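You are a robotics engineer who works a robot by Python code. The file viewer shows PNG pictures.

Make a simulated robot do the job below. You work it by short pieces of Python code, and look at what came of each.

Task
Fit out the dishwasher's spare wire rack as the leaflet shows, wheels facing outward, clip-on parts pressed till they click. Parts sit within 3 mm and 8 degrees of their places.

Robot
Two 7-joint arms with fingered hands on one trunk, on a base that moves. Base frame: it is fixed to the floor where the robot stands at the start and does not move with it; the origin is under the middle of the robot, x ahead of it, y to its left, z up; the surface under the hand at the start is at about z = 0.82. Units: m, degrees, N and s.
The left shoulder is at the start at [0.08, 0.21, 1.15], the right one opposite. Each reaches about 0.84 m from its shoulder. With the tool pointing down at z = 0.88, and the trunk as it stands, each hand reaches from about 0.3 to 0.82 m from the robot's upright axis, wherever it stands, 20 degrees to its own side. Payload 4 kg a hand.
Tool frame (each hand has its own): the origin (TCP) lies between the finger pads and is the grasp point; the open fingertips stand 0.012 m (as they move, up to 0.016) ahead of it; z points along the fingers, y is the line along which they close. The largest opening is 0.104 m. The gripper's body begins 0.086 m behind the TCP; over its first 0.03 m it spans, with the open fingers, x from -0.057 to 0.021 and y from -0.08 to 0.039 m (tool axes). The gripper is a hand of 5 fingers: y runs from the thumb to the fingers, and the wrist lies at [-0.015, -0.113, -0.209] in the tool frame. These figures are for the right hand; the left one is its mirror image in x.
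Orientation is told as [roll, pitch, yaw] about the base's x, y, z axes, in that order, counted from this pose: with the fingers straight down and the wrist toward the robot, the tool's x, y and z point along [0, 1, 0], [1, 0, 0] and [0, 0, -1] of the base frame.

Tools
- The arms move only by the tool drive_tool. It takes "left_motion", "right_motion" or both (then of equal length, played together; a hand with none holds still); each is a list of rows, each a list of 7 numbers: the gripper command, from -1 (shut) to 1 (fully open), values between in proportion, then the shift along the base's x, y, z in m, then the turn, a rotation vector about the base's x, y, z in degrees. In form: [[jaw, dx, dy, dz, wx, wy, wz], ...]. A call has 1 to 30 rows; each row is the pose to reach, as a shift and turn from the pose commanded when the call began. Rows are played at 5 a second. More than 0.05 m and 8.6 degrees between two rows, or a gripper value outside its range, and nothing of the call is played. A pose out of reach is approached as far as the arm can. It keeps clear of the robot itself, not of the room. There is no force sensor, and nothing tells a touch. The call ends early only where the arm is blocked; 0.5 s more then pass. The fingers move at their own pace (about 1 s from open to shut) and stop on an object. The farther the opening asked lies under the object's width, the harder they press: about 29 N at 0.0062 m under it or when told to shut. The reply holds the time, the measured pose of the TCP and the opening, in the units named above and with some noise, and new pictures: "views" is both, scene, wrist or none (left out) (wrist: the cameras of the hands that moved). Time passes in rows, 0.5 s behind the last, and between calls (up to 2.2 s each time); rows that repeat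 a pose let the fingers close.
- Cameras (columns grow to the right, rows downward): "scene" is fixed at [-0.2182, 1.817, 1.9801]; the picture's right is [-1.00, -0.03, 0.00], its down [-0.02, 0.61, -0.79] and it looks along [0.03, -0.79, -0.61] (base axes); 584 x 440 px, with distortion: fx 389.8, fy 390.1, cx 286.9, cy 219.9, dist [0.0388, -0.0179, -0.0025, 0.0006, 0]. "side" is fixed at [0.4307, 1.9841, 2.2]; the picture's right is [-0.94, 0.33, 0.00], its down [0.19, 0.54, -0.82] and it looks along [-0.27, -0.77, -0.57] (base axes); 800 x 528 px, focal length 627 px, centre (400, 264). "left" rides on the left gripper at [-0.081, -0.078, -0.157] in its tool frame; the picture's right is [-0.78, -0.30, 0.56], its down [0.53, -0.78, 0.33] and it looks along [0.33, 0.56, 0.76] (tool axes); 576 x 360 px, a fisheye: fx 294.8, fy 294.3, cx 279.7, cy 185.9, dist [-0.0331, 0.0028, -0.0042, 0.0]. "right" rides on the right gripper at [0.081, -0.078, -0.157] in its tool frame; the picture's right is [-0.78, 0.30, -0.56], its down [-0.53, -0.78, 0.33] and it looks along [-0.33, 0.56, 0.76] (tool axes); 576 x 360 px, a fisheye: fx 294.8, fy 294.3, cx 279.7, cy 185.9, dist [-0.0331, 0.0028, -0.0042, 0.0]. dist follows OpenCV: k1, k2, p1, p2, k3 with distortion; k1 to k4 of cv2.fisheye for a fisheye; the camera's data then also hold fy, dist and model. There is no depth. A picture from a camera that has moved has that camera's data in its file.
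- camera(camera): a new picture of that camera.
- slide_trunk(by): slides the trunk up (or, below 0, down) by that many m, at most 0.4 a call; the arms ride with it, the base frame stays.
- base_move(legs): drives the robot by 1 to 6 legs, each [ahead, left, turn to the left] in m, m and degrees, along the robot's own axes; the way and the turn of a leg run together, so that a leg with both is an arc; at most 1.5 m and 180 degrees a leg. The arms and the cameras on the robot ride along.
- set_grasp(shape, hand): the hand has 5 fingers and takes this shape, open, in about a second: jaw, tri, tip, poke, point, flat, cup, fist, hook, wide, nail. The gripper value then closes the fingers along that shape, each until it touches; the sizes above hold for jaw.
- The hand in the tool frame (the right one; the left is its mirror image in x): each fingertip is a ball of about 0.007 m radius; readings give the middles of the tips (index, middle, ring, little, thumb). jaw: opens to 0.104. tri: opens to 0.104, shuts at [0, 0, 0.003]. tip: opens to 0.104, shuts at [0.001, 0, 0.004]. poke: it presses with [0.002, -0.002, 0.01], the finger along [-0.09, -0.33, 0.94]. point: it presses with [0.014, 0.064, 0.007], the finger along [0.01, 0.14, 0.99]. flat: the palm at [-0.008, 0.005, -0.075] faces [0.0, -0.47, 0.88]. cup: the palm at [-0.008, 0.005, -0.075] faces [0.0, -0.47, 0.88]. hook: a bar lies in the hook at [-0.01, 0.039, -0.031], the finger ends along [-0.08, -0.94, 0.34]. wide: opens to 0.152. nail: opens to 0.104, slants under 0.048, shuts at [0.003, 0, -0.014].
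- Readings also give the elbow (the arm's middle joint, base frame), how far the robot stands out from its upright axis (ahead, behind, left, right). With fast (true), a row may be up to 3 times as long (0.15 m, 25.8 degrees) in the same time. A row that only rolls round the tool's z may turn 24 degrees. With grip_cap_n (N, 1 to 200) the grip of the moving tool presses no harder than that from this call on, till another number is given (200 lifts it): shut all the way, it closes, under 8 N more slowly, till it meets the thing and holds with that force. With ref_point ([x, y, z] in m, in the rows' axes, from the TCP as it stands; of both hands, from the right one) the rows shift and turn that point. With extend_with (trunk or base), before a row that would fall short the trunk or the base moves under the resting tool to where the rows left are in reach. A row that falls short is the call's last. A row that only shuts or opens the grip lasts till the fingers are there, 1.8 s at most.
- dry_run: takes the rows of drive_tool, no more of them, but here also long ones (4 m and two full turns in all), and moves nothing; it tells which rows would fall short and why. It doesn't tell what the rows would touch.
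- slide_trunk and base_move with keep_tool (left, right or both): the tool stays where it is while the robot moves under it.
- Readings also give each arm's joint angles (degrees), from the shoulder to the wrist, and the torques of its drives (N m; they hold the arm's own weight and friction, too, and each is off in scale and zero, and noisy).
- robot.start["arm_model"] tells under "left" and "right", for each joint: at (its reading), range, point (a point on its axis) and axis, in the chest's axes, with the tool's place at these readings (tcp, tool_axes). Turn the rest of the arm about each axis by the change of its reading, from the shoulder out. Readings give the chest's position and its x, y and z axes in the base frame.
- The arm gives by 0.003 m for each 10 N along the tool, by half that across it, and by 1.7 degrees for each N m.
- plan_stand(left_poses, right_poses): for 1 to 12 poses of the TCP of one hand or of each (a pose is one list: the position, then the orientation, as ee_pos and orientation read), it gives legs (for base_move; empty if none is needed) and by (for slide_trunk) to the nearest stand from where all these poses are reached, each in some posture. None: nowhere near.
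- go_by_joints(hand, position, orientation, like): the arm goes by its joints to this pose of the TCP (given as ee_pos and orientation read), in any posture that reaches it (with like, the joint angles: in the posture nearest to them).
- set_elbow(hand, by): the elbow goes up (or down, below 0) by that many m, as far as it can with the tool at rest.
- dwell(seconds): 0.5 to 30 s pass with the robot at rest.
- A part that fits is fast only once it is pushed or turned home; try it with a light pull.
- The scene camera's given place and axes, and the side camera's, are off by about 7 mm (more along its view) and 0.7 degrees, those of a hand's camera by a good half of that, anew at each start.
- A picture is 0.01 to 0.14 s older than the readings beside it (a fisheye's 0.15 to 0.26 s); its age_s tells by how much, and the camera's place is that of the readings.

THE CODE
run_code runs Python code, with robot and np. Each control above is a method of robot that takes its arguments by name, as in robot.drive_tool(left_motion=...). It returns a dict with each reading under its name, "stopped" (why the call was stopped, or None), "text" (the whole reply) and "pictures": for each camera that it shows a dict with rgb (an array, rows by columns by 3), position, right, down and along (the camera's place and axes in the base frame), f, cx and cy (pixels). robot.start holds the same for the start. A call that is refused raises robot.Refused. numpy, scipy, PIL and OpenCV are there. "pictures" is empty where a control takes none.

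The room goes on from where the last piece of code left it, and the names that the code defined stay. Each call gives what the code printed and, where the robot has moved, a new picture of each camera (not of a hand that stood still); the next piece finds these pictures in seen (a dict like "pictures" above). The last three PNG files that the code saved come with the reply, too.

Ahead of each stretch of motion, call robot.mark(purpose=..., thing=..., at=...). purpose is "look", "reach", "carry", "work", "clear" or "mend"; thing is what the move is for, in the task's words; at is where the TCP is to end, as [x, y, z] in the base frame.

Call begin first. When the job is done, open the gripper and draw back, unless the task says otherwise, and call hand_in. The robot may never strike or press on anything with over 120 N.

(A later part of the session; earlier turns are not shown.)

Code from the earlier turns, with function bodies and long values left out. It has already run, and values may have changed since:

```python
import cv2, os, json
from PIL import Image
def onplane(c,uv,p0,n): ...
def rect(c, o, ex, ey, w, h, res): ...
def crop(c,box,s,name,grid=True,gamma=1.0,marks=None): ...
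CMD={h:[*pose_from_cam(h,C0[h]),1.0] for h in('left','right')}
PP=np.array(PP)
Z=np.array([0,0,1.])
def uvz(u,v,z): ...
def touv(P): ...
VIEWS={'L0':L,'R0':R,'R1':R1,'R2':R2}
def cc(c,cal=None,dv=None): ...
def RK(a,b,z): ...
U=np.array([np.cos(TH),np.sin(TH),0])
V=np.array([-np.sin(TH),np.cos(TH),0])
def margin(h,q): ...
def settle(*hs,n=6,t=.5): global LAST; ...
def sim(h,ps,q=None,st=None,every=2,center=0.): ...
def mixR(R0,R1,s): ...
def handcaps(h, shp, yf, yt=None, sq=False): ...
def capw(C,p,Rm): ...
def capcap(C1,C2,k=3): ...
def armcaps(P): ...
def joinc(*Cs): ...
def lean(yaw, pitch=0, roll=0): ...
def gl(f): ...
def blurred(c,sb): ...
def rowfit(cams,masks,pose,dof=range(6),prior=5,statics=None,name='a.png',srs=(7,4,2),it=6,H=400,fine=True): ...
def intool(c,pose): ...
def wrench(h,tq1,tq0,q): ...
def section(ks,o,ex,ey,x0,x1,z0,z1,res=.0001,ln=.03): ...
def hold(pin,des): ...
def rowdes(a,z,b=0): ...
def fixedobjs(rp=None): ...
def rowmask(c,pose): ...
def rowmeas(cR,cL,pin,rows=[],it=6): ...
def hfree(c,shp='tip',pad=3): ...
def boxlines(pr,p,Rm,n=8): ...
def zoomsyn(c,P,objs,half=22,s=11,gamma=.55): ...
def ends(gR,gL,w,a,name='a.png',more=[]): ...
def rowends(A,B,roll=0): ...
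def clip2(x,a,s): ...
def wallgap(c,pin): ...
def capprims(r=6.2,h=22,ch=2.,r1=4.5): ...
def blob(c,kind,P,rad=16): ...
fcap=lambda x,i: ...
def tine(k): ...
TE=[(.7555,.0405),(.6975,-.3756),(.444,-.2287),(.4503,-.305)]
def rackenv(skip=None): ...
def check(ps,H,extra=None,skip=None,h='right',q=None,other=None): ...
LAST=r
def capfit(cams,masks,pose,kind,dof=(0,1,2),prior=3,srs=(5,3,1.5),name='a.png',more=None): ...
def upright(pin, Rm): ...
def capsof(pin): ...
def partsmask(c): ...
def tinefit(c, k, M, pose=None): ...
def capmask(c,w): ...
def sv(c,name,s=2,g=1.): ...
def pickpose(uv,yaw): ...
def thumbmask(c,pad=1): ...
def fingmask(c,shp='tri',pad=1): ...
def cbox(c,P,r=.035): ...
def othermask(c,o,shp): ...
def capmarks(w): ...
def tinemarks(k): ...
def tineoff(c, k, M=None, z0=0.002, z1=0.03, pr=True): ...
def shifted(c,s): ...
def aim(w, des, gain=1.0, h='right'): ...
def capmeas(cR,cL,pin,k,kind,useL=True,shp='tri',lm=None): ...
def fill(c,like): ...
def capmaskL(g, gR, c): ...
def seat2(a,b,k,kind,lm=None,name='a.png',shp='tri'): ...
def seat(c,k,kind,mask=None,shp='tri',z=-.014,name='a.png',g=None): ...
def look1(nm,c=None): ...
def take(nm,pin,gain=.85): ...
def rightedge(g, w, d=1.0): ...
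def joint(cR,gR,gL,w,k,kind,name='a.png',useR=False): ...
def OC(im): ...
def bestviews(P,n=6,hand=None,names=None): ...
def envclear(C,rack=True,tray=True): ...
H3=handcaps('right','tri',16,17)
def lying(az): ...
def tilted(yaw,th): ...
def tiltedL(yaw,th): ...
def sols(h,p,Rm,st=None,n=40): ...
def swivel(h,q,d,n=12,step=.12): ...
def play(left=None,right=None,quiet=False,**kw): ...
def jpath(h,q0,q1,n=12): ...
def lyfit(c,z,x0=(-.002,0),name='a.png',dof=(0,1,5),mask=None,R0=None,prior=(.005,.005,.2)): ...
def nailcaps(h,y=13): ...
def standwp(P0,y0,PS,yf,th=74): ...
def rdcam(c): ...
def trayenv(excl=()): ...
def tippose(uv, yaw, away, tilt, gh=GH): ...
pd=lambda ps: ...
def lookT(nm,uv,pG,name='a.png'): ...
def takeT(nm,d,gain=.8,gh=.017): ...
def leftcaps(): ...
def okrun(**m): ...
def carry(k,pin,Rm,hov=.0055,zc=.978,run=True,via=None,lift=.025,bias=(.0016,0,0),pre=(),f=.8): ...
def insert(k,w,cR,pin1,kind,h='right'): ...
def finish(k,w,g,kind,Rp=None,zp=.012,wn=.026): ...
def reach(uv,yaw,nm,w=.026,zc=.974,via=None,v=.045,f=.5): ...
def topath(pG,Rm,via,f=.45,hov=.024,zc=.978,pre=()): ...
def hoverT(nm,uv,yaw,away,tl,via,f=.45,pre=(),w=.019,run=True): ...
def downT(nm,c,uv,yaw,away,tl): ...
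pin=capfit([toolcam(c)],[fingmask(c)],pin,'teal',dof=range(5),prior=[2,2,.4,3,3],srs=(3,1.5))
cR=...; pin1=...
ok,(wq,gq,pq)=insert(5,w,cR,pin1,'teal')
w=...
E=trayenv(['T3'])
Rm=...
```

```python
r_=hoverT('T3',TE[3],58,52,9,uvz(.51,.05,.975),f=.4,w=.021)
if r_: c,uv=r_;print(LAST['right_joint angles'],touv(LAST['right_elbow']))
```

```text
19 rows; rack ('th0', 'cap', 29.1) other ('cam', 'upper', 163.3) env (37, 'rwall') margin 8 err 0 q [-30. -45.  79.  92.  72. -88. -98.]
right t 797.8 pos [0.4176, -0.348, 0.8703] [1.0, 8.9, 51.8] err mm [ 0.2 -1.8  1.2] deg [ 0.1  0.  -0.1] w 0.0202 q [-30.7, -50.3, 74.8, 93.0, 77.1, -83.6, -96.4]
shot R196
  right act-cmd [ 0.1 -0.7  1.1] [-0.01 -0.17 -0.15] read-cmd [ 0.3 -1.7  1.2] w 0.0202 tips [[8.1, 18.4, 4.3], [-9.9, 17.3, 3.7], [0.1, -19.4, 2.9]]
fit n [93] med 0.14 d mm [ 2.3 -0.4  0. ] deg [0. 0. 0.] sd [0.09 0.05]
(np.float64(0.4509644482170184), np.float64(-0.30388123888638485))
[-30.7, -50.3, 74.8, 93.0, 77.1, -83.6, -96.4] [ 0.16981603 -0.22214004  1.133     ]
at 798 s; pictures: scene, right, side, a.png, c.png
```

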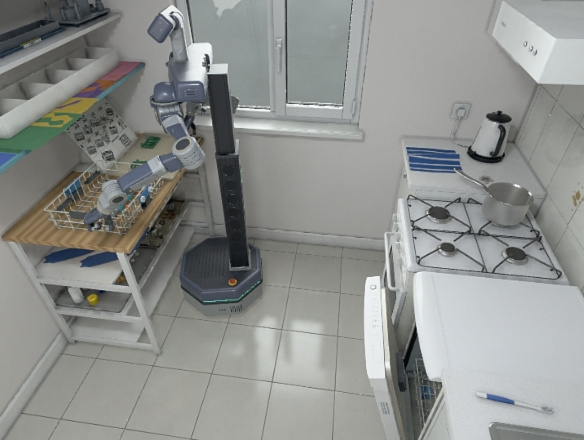

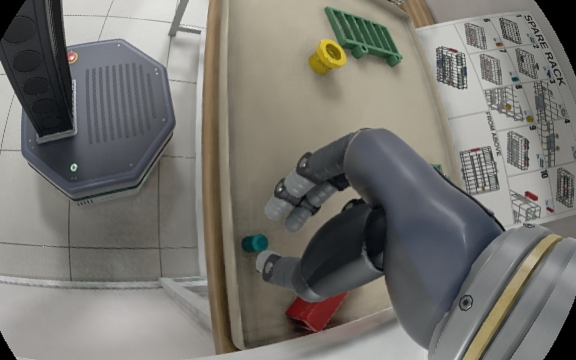

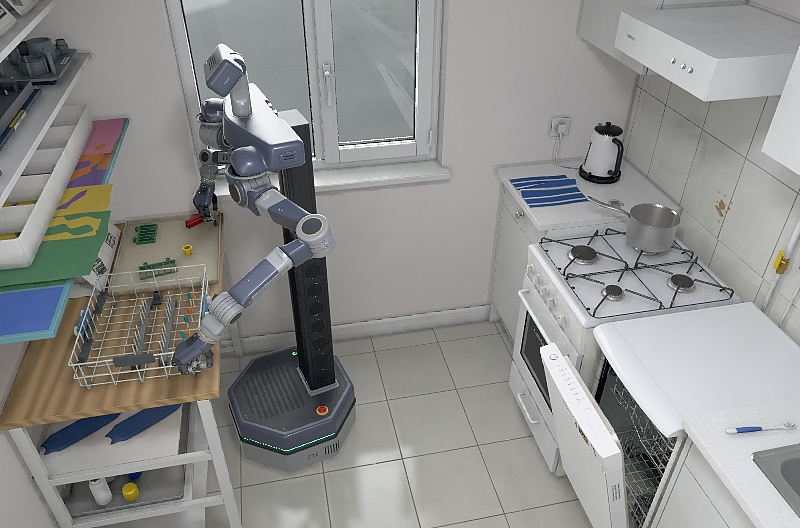

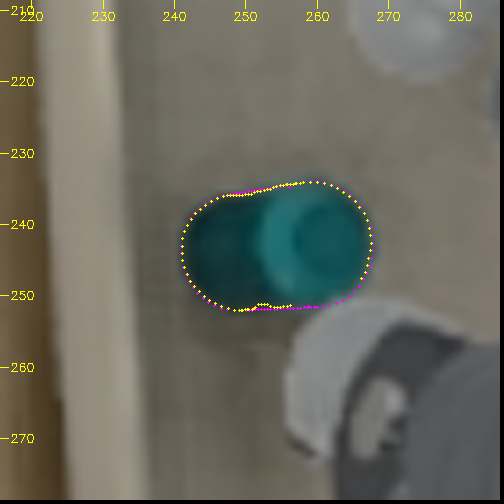

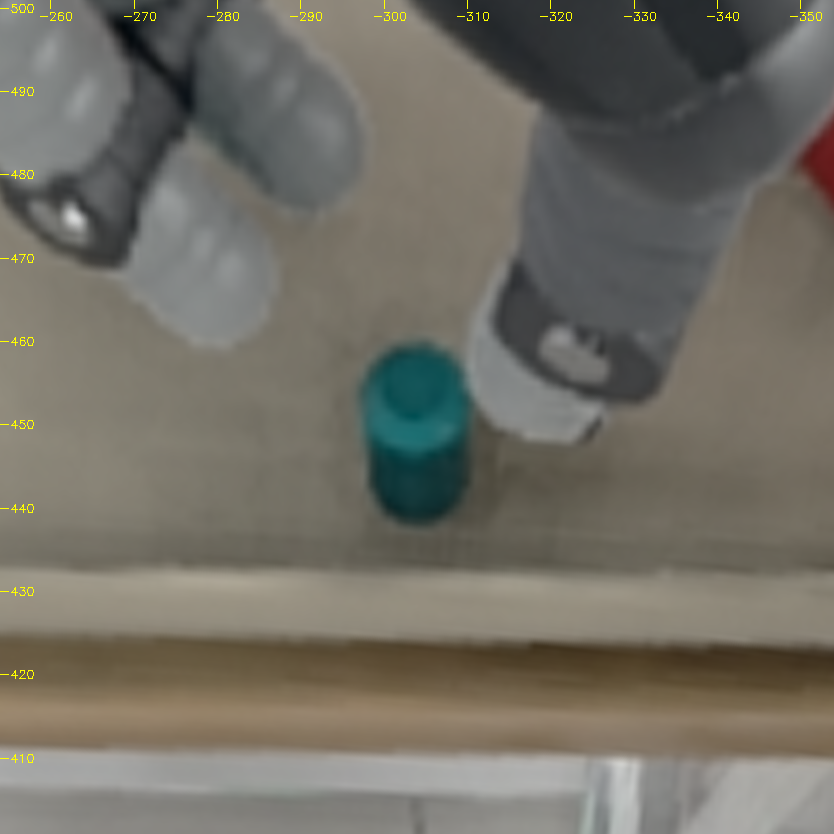

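```python
uv=(uv[0]-.0005,uv[1])
c,d=downT('T3',c,uv,58,52,9)
if np.linalg.norm(d)<.004:
    c,pin=takeT('T3',d,gain=1.,gh=.0165);g=rdcam(c);pin=(pin[0]+np.array([-.46,.44,1])*((c['read'][0][2]-.824)/.988-pin[0][2]),pin[1]);print(pin[0]*1e3)
```

```text
right t 799.5 pos [0.416, -0.349, 0.8452] [1.0, 8.8, 51.8] err mm [-0.5 -0.8  0.8] deg [ 0.1 -0.1 -0.1] w 0.0202 q [-31.1, -48.4, 73.3, 88.9, 75.7, -81.2, -99.2]
  F(a,b,z) [-0.5 -0.5  0.2] err [-0.3 -0.8  0.8] w 0.0202
shot R197
  right act-cmd [-0.3 -0.4  1.8] [ 0.05  0.02 -0.1 ] read-cmd [-0.4 -0.8  1. ] w 0.0202 tips [[8.1, 18.4, 4.3], [-9.9, 17.3, 3.7], [0.1, -19.4, 2.9]]
fit n [94] med 0.16 d mm [-0.3  0.6  0. ] deg [0. 0. 0.] sd [0.07 0.05]
to go (tool) [0.1 0.4 0.2] uvz [ 0.1  0.4 -0.2]
right t 801.1 pos [0.4157, -0.3486, 0.8446] [1.0, 8.8, 51.8] err mm [-0.9 -0.8  0.4] deg [ 0.1 -0.1 -0.1] w 0.0031 q [-31.0, -48.3, 73.2, 88.9, 75.6, -81.1, -99.2]
shot R198
  right act-cmd [0.9 0.6 0.1] [ 0.   -0.08 -0.06] read-cmd [-0.9 -0.8  0.4] w 0.0021 tips [[8.9, 11.6, 3.4], [-8.8, 6.3, 3.8], [0.0, -10.1, 3.5]]
fit n [42] med 0.09 d mm [0.7 1.5 0. ] deg [-6.8 -3.   0. ] sd [ 0.35  0.38  0.69 12.58 11.44]
cap in tool [ 0.1  3.9 19.9] [ 3.  -6.8]
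[-0.28678102  4.31091789 20.85020243]
at 802 s; pictures: scene, right, side, a.png
```

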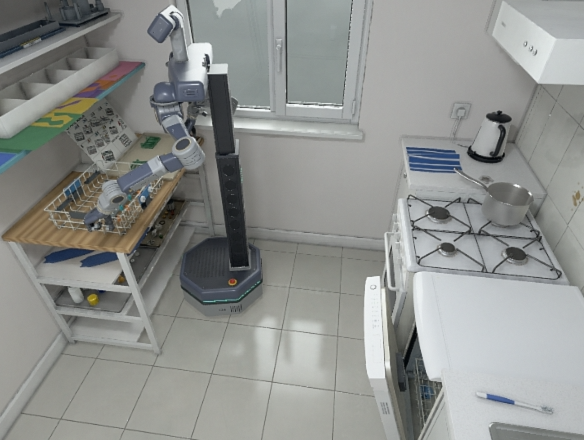

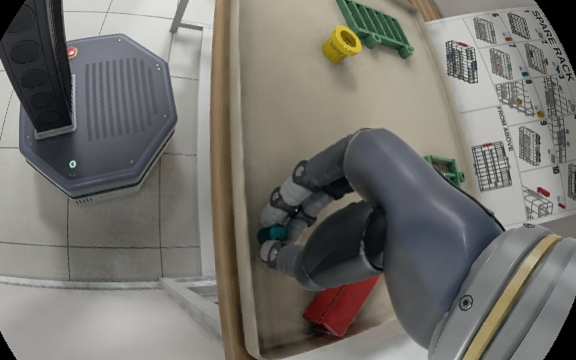

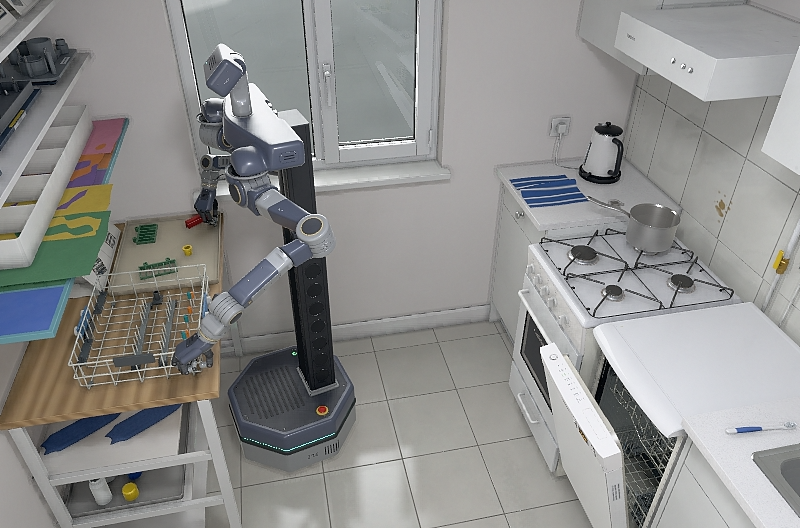

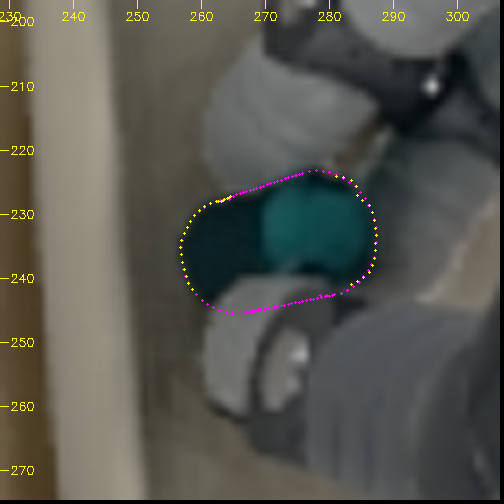

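```python
Rm=mixR(lean(52),upright(pin,lean(52)),.75);t=tine(7);print(capcap(capw(handcaps('right','tri',16,17),RK(t[0],t[1],t[2]-.012)-Rm@pin[0],Rm),rackenv(7),2));p=CMD['right'][0]
if carry(7,pin,Rm,lift=0,pre=[(p+Z*.026+U*.008,None,None,.012),(uvz(.485,-.2,.915),mixR(CMD['right'][1],Rm,.3),None,.035)],via=uvz(.50,.05,.98),bias=(.0005,0.0005,0),zc=.982):
    cR=settle('right');w,pin1,gR,_=capmeas(cR,None,pin,7,'teal')
```

```text
[('th1', 'top', 20.7), ('thIP', 'top', 20.7)]
20 rows; rack ('cap', 'top', 24.0) other ('cam', 'upper', 196.5) env (24, 'table') margin 7 err 0 q [-35.  -8.  -8. 120.  -2. -80.   6.]
tray ('th0', 'wall', 9.4)
right t 806.6 pos [0.5291, 0.1323, 0.9386] [2.2, 5.1, 44.1] err mm [-1.  -1.1  0.2] deg [-0.  -0.1  0.2] w 0.0021 q [-33.1, -8.4, -10.4, 120.4, -2.5, -80.0, 5.6]
shot R199
  right act-cmd [ 0.9 -1.5  0.5] [-0.02 -0.29  0.18] read-cmd [-1.  -1.2  0.2] w 0.0021 tips [[8.9, 11.6, 3.4], [-8.8, 6.3, 3.8], [0.0, -10.1, 3.5]]
fitrack n 326 med 0.15 uvz [0.6477 0.3469 0.8304] yaw -8.10 []
reg R199 572 shift(a,b,z) [-1.7  0.1 -0.8] [-0.05  0.12 -0.12]
fit n [41] med 0.10 d mm [0.3 0.3 0. ] deg [-0.9  0.3  0. ] sd [ 0.25  0.28  0.49 11.11 10.31]
  right alone [-0.03 -0.2   5.16] tilt [-2.1 -1.7] in tool [ 0.1  4.8 20.9]
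at 807 s; pictures: scene, right, side, c.png, a.png
```

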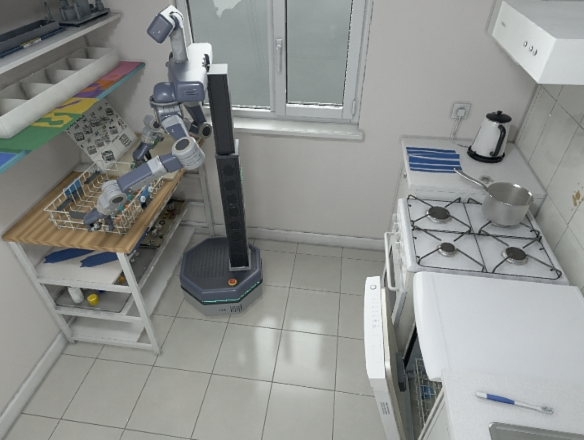

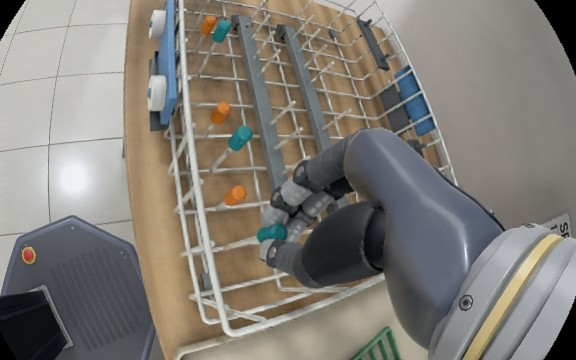

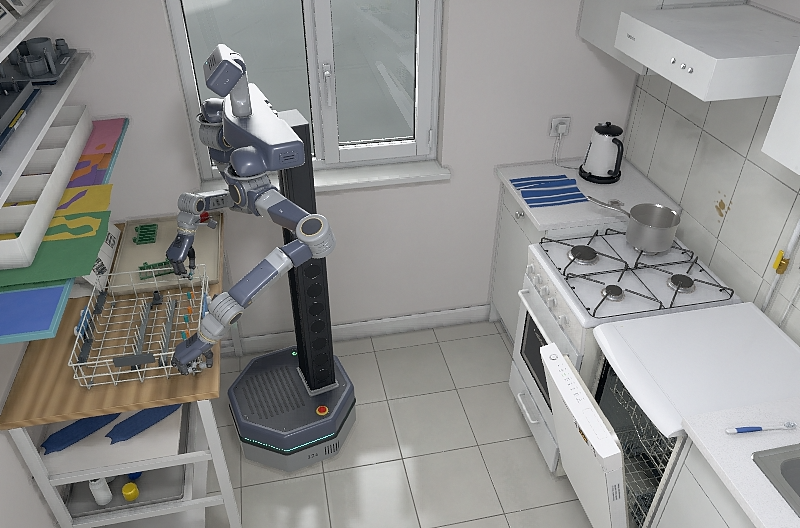

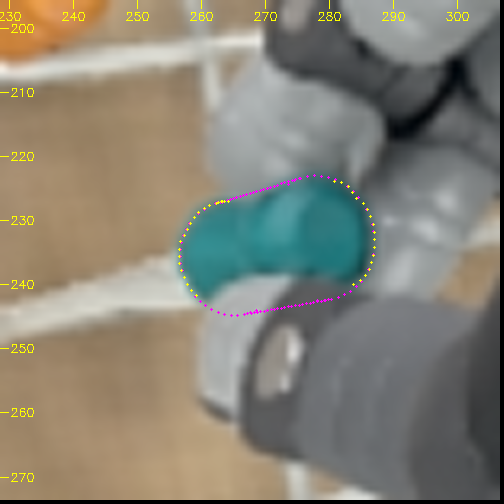

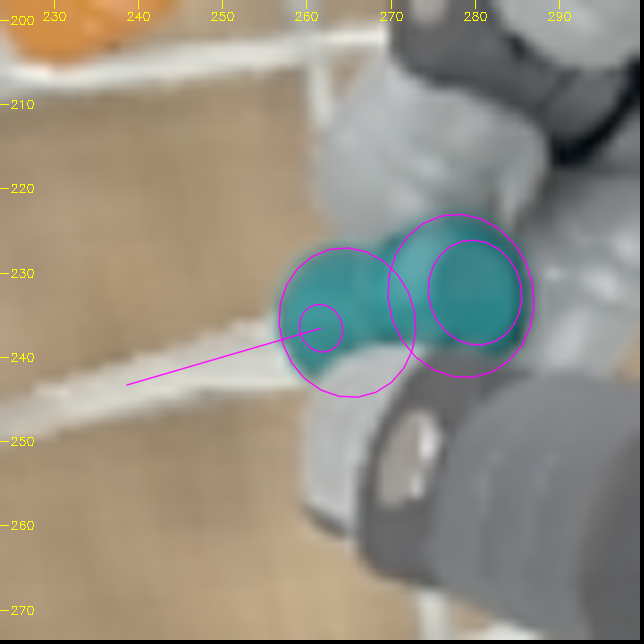

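```python
ok,(wq,gq,pq)=insert(7,w,cR,pin1,'teal')
if ok:
    c,g=finish(7,wq,gq,'teal',lean(52),wn=.05)
    for k in(5,6): seat(c,k,OC if k%2==0 else 'teal',g=g,name='b.png',mask=hfree(c,'tri')[0])
```

```text
F(a,b,z) [ 1.   0.  -0.1] err [-1.  -0.5  0.2] w 0.0034
shot R200
  right act-cmd [-0.1 -0.4  0.3] [-0.1  -0.28  0.16] read-cmd [-1.1 -0.3  0.1] w 0.0034 tips [[8.9, 11.6, 3.4], [-8.8, 6.3, 3.8], [0.0, -9.6, 3.0]]
fitrack n 327 med 0.14 uvz [0.6466 0.3472 0.8296] yaw -8.12 []
reg R200 578 shift(a,b,z) [-0.4 -0.3 -0.5] [ 0.05  0.1  -0.09]
fit n [41] med 0.08 d mm [-0.3 -0.   0. ] deg [0.7 0.4 0. ] sd [ 0.25  0.28  0.49 11.5  10.9 ]
  right alone [ 0.15  0.19 -4.88] tilt [-1.4 -1.4] in tool [-0.1  4.6 20.9]
on the tine True
  F(a,b,z) [ 0.8 -1.5  0.5] err [0.6 0.4 0.8] w 0.0035
6 rows; rack ('thIP', 'top', 21.6) other ('cam', 'upper', 220.6) env (109, 'table') margin 26 err 0 q [-33. -12. -13. 121.  -7. -73.   7.]
7 rows; rack ('th1', 'top', 25.2) other ('cam', 'upper', 221.3) env (112, 'table') margin 26 err 0 q [-32. -14. -13. 119.  -7. -69.   6.]
  F(a,b,z) [-2.2 -3.3 16.2] err [-1.2 -1.1  8.3] w 0.0
shot R201
  right act-cmd [ 0.2 -0.5  0.9] [-0.04 -0.12  0.06] read-cmd [-1.2 -1.9  0.6] w 0.05 tips [[9.0, 32.4, 4.0], [-8.8, 31.7, 4.1], [-0.1, -32.7, 2.4]]
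fitrack n 332 med 0.15 uvz [0.647  0.3477 0.8301] yaw -8.14 []
reg R201 596 shift(a,b,z) [-0.9 -0.5 -0.4] [-0.15  0.07 -0.11]
  seat R201 7 [ -0.     0.01 -13.28] 110
  seat R201 5 [ -0.06   0.07 -13.51] 108
  seat R201 6 [  0.04  -0.09 -13.36] 109
at 816 s; pictures: scene, right, side, c.png, a.png, b.png
```

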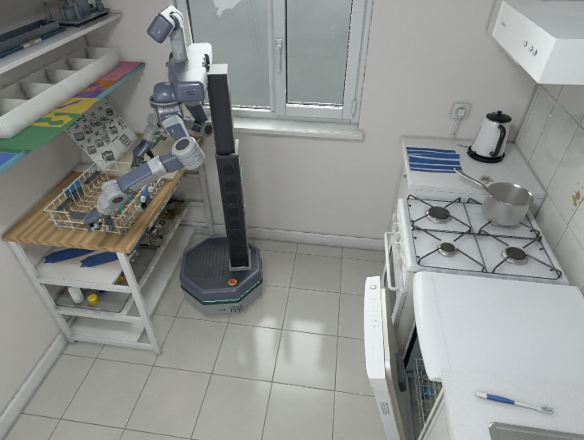

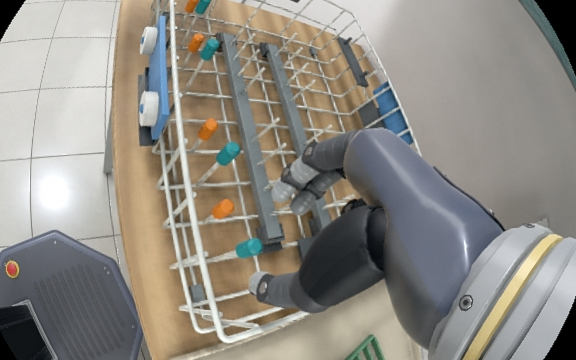

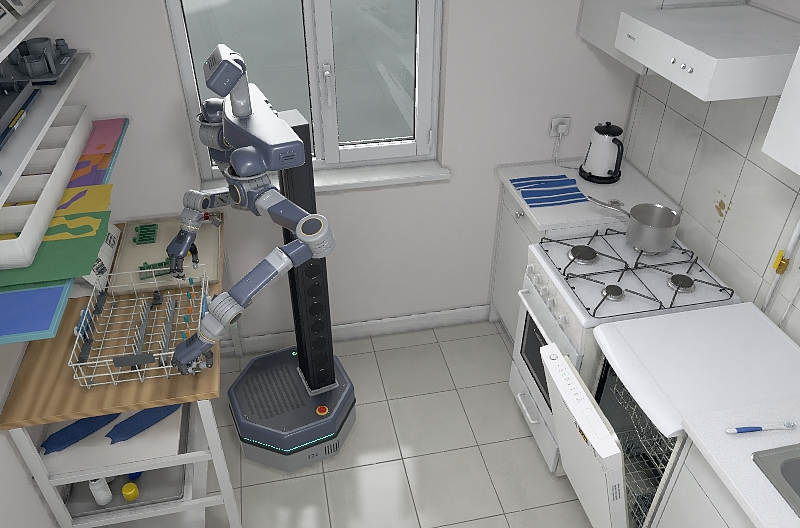

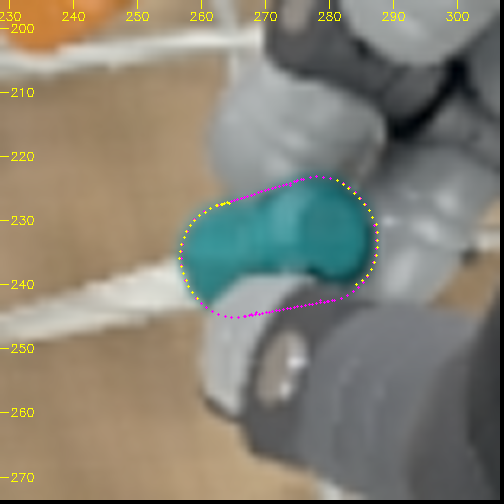

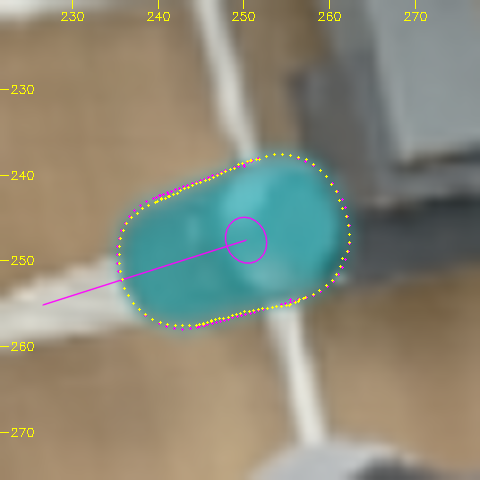

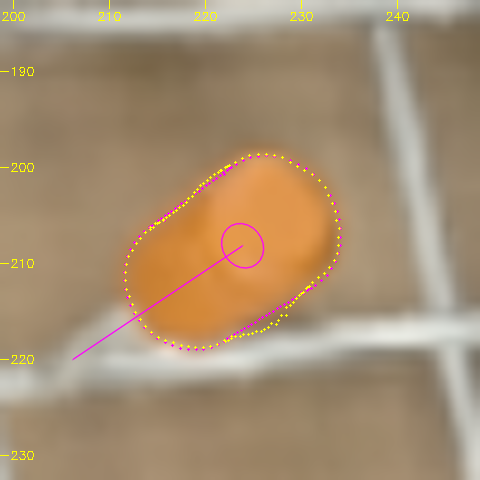

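```python
def mosaic(items,name,size=420,cols=4,gamma=.7):
    T=[]
    for c_,P,r,mk in items:
        b,s=cbox(c_,P,r);o=crop(c_,b,s*size/800,'x.png',gamma=gamma,marks=mk,grid=False)[:size,:size];o=np.ascontiguousarray(np.pad(o,((0,size-o.shape[0]),(0,size-o.shape[1]),(0,0))));cv2.putText(o,c_['name'],(5,18),0,.6,(255,0,255),2);T.append(o)
    while len(T)%cols: T.append(T[0]*0)
    Image.fromarray(np.vstack([np.hstack(T[i:i+cols]) for i in range(0,len(T),cols)])).save(name)
PF=uvz(.551,-.114,.84);bv=bestviews(PF,14);print(bv)
mosaic([(cc(k),PF,.032,None) for k in('R150','R155','R157','R196','R198','R92','R121','R119')],'a.png',360)
PP=RK(.0003,-.1816,.02);bv=bestviews(PP,40);print([x for x in bv if int(x[1][1:])>100])
mosaic([(cc(k),PP,.04,None) for k in('R175','R133','R169','R168','R192','R195','R136','L126')],'b.png',360)
leaf=lambda v,z:uvz(.83+(z-.82)*.6,v,z)
print(bestviews(leaf(-.13,.985),12))
```

```text
[(0.159, 'R33', [129.0, 264.0]), (0.17, 'R151', [78.0, 180.0]), (0.175, 'R150', [77.0, 175.0]), (0.181, 'R65', [82.0, 271.0]), (0.192, 'R64', [85.0, 277.0]), (0.197, 'R34', [128.0, 269.0]), (0.205, 'R32', [124.0, 275.0]), (0.223, 'L135', [206.0, 69.0]), (0.225, 'R26', [343.0, 346.0]), (0.225, 'R27', [341.0, 347.0]), (0.239, 'R25', [325.0, 344.0]), (0.253, 'R28', [306.0, 346.0]), (0.257, 'R16', [300.0, 158.0]), (0.27, 'R19', [297.0, 157.0])]
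Traceback (most recent call last):
  File "code413", line 8, in <module>
    mosaic([(cc(k),PF,.032,None) for k in('R150','R155','R157','R196','R198','R92','R121','R119')],'a.png',360)
    ~~~~~~^^^^^^^^^^^^^^^^^^^^^^^^^^^^^^^^^^^^^^^^^^^^^^^^^^^^^^^^^^^^^^^^^^^^^^^^^^^^^^^^^^^^^^^^^^^^^^^^^^^^^
  File "code413", line 4, in mosaic
    b,s=cbox(c_,P,r);o=crop(c_,b,s*size/800,'x.png',gamma=gamma,marks=mk,grid=False)[:size,:size];o=np.ascontiguousarray(np.pad(o,((0,size-o.shape[0]),(0,size-o.shape[1]),(0,0))));cv2.putText(o,c_['name'],(5,18),0,.6,(255,0,255),2);T.append(o)
                       ~~~~^^^^^^^^^^^^^^^^^^^^^^^^^^^^^^^^^^^^^^^^^^^^^^^^^^^^^^^^^
  File "code4", line 4, in crop
    o=cv2.resize(im,None,fx=s,fy=s,interpolation=cv2.INTER_CUBIC)
cv2.error: OpenCV(4.12.0) /io/opencv/modules/imgproc/src/resize.cpp:4208: error: (-215:Assertion failed) !ssize.empty() in function 'resize'
at 816 s; pictures: x.png
```

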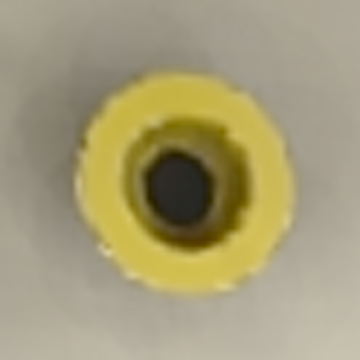

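```python
def mosaic(items,name,size=420,cols=4,gamma=.7):
    T=[]
    for c_,P,r,mk in items:
        b,s=cbox(c_,P,r)
        if b[2]-b[0]<6 or b[3]-b[1]<6: continue
        o=crop(c_,b,s*size/800,name,gamma=gamma,marks=mk,grid=False)[:size,:size];o=np.ascontiguousarray(np.pad(o,((0,size-o.shape[0]),(0,size-o.shape[1]),(0,0))));cv2.putText(o,c_['name'],(5,18),0,.6,(255,0,255),2);T.append(o)
    while len(T)%cols: T.append(T[0]*0)
    Image.fromarray(np.vstack([np.hstack(T[i:i+cols]) for i in range(0,len(T),cols)])).save(name)
mosaic([(cc(k),PF,.032,None) for k in('R150','R33','R65','R155','R157','R196','R198','R16')],'a.png',360)
PP=RK(.0003,-.1816,.02)
mosaic([(cc(k),PP,.04,None) for k in('R175','R133','R169','R168','R192','R195','R176','R170')],'b.png',360)
leafp=lambda v,z:uvz(.83+(z-.82)*.6,v,z)
for k in('R155',): print(touv(onplane(cc(k),[390,42],leafp(0,.82),-U*.857+Z*.514)))
P8=onplane(cc('R155'),[392,42],leafp(0,.82),-U*.857+Z*.514);bv=bestviews(P8,10);print(bv)
T=[]
for _,k,_ in bv[:6]:
    im=rect(cc(k),P8+V*.06+(U*.514+Z*.857)*.06,-V,-(U*.514+Z*.857),.12,.12,.00025);T.append(np.clip(im,0,255).astype(np.uint8))
Image.fromarray(np.vstack([np.hstack(T[:3]),np.hstack(T[3:])])).save('c.png')
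```

```text
[ 0.90310264 -0.12436609  0.94188514]
[(0.237, 'R117', [413.0, 76.0]), (0.237, 'R118', [417.0, 72.0]), (0.245, 'R121', [430.0, 63.0]), (0.253, 'R122', [397.0, 89.0]), (0.255, 'R119', [416.0, 62.0]), (0.26, 'R120', [416.0, 58.0]), (0.266, 'R1', [95.0, 156.0]), (0.27, 'R2', [238.0, 294.0]), (0.351, 'R80', [425.0, 13.0]), (0.351, 'R87', [425.0, 12.0])]
at 816 s; pictures: a.png, b.png, c.png
```

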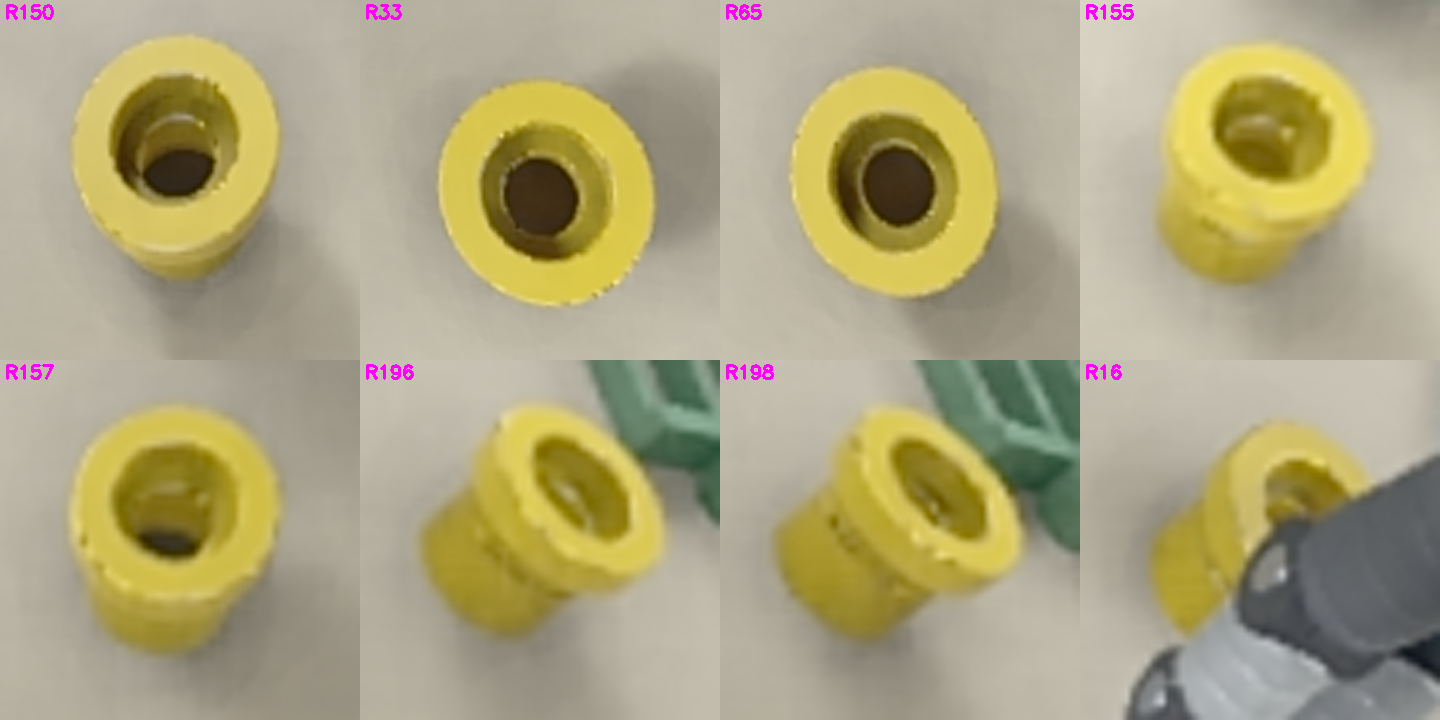

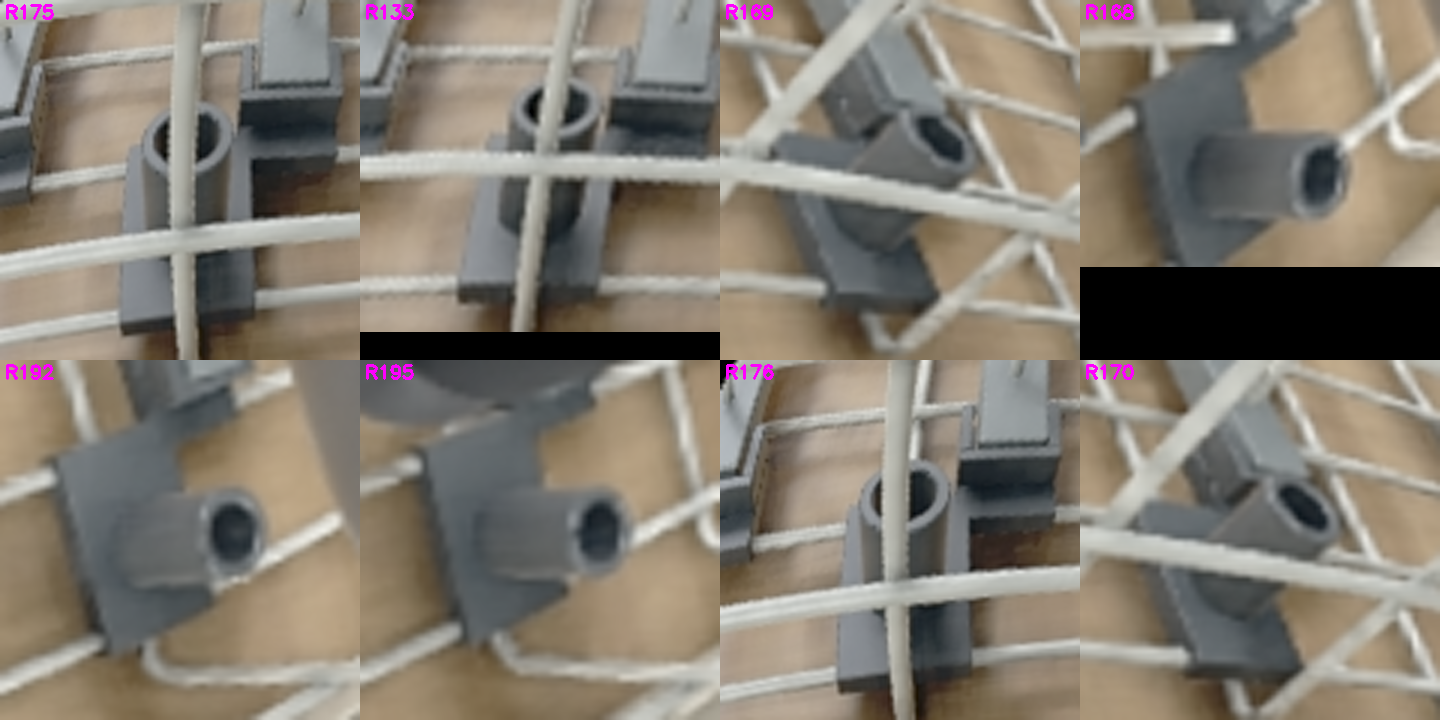

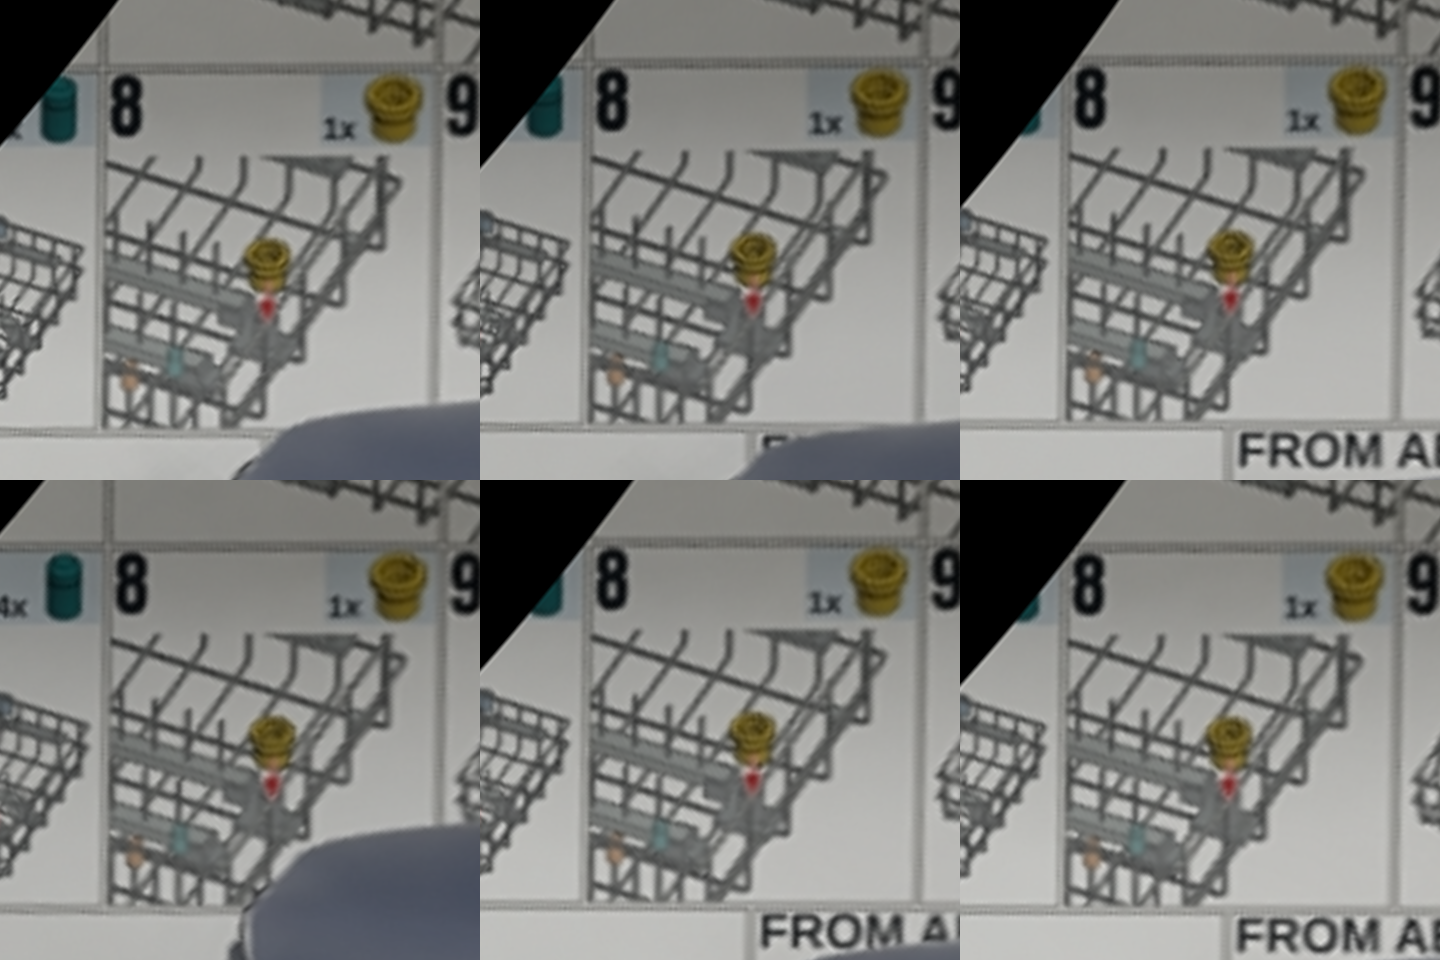

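```python
sv(VIEWS['R162'],'a.png',2.5,.8)
PF=uvz(.551,-.114,.84)
mosaic([(cc(k),PF,.035,None) for k in ['R150','R33','R65','R155','R157','R196','R198']]+[(cc(k),PF,.035,None) for _,k,_ in bestviews(PF,1)],'b.png')
PP=RK(.0003,-.1816,.02)
mosaic([(cc(k),PP,.045,None) for k in ['R175','R133','R168','R192','R195']]+[(cc(k),PP,.045,None) for _,k,_ in bestviews(PP,3)],'c.png')
print(bestviews(PF,12));print(bestviews(PP,12))
```

```text
[(0.159, 'R33', [129.0, 264.0]), (0.17, 'R151', [78.0, 180.0]), (0.175, 'R150', [77.0, 175.0]), (0.181, 'R65', [82.0, 271.0]), (0.192, 'R64', [85.0, 277.0]), (0.197, 'R34', [128.0, 269.0]), (0.205, 'R32', [124.0, 275.0]), (0.223, 'L135', [206.0, 69.0]), (0.225, 'R26', [343.0, 346.0]), (0.225, 'R27', [341.0, 347.0]), (0.239, 'R25', [325.0, 344.0]), (0.253, 'R28', [306.0, 346.0])]
[(0.195, 'R175', [70.0, 83.0]), (0.196, 'R176', [67.0, 79.0]), (0.202, 'R96', [149.0, 185.0]), (0.202, 'R97', [149.0, 185.0]), (0.231, 'R94', [141.0, 201.0]), (0.231, 'R95', [141.0, 201.0]), (0.233, 'R130', [239.0, 80.0]), (0.236, 'R129', [237.0, 84.0]), (0.263, 'L5', [518.0, 142.0]), (0.264, 'L6', [514.0, 140.0]), (0.283, 'R136', [101.0, 9.0]), (0.293, 'R170', [299.0, 59.0])]
at 816 s; pictures: a.png, b.png, c.png
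```

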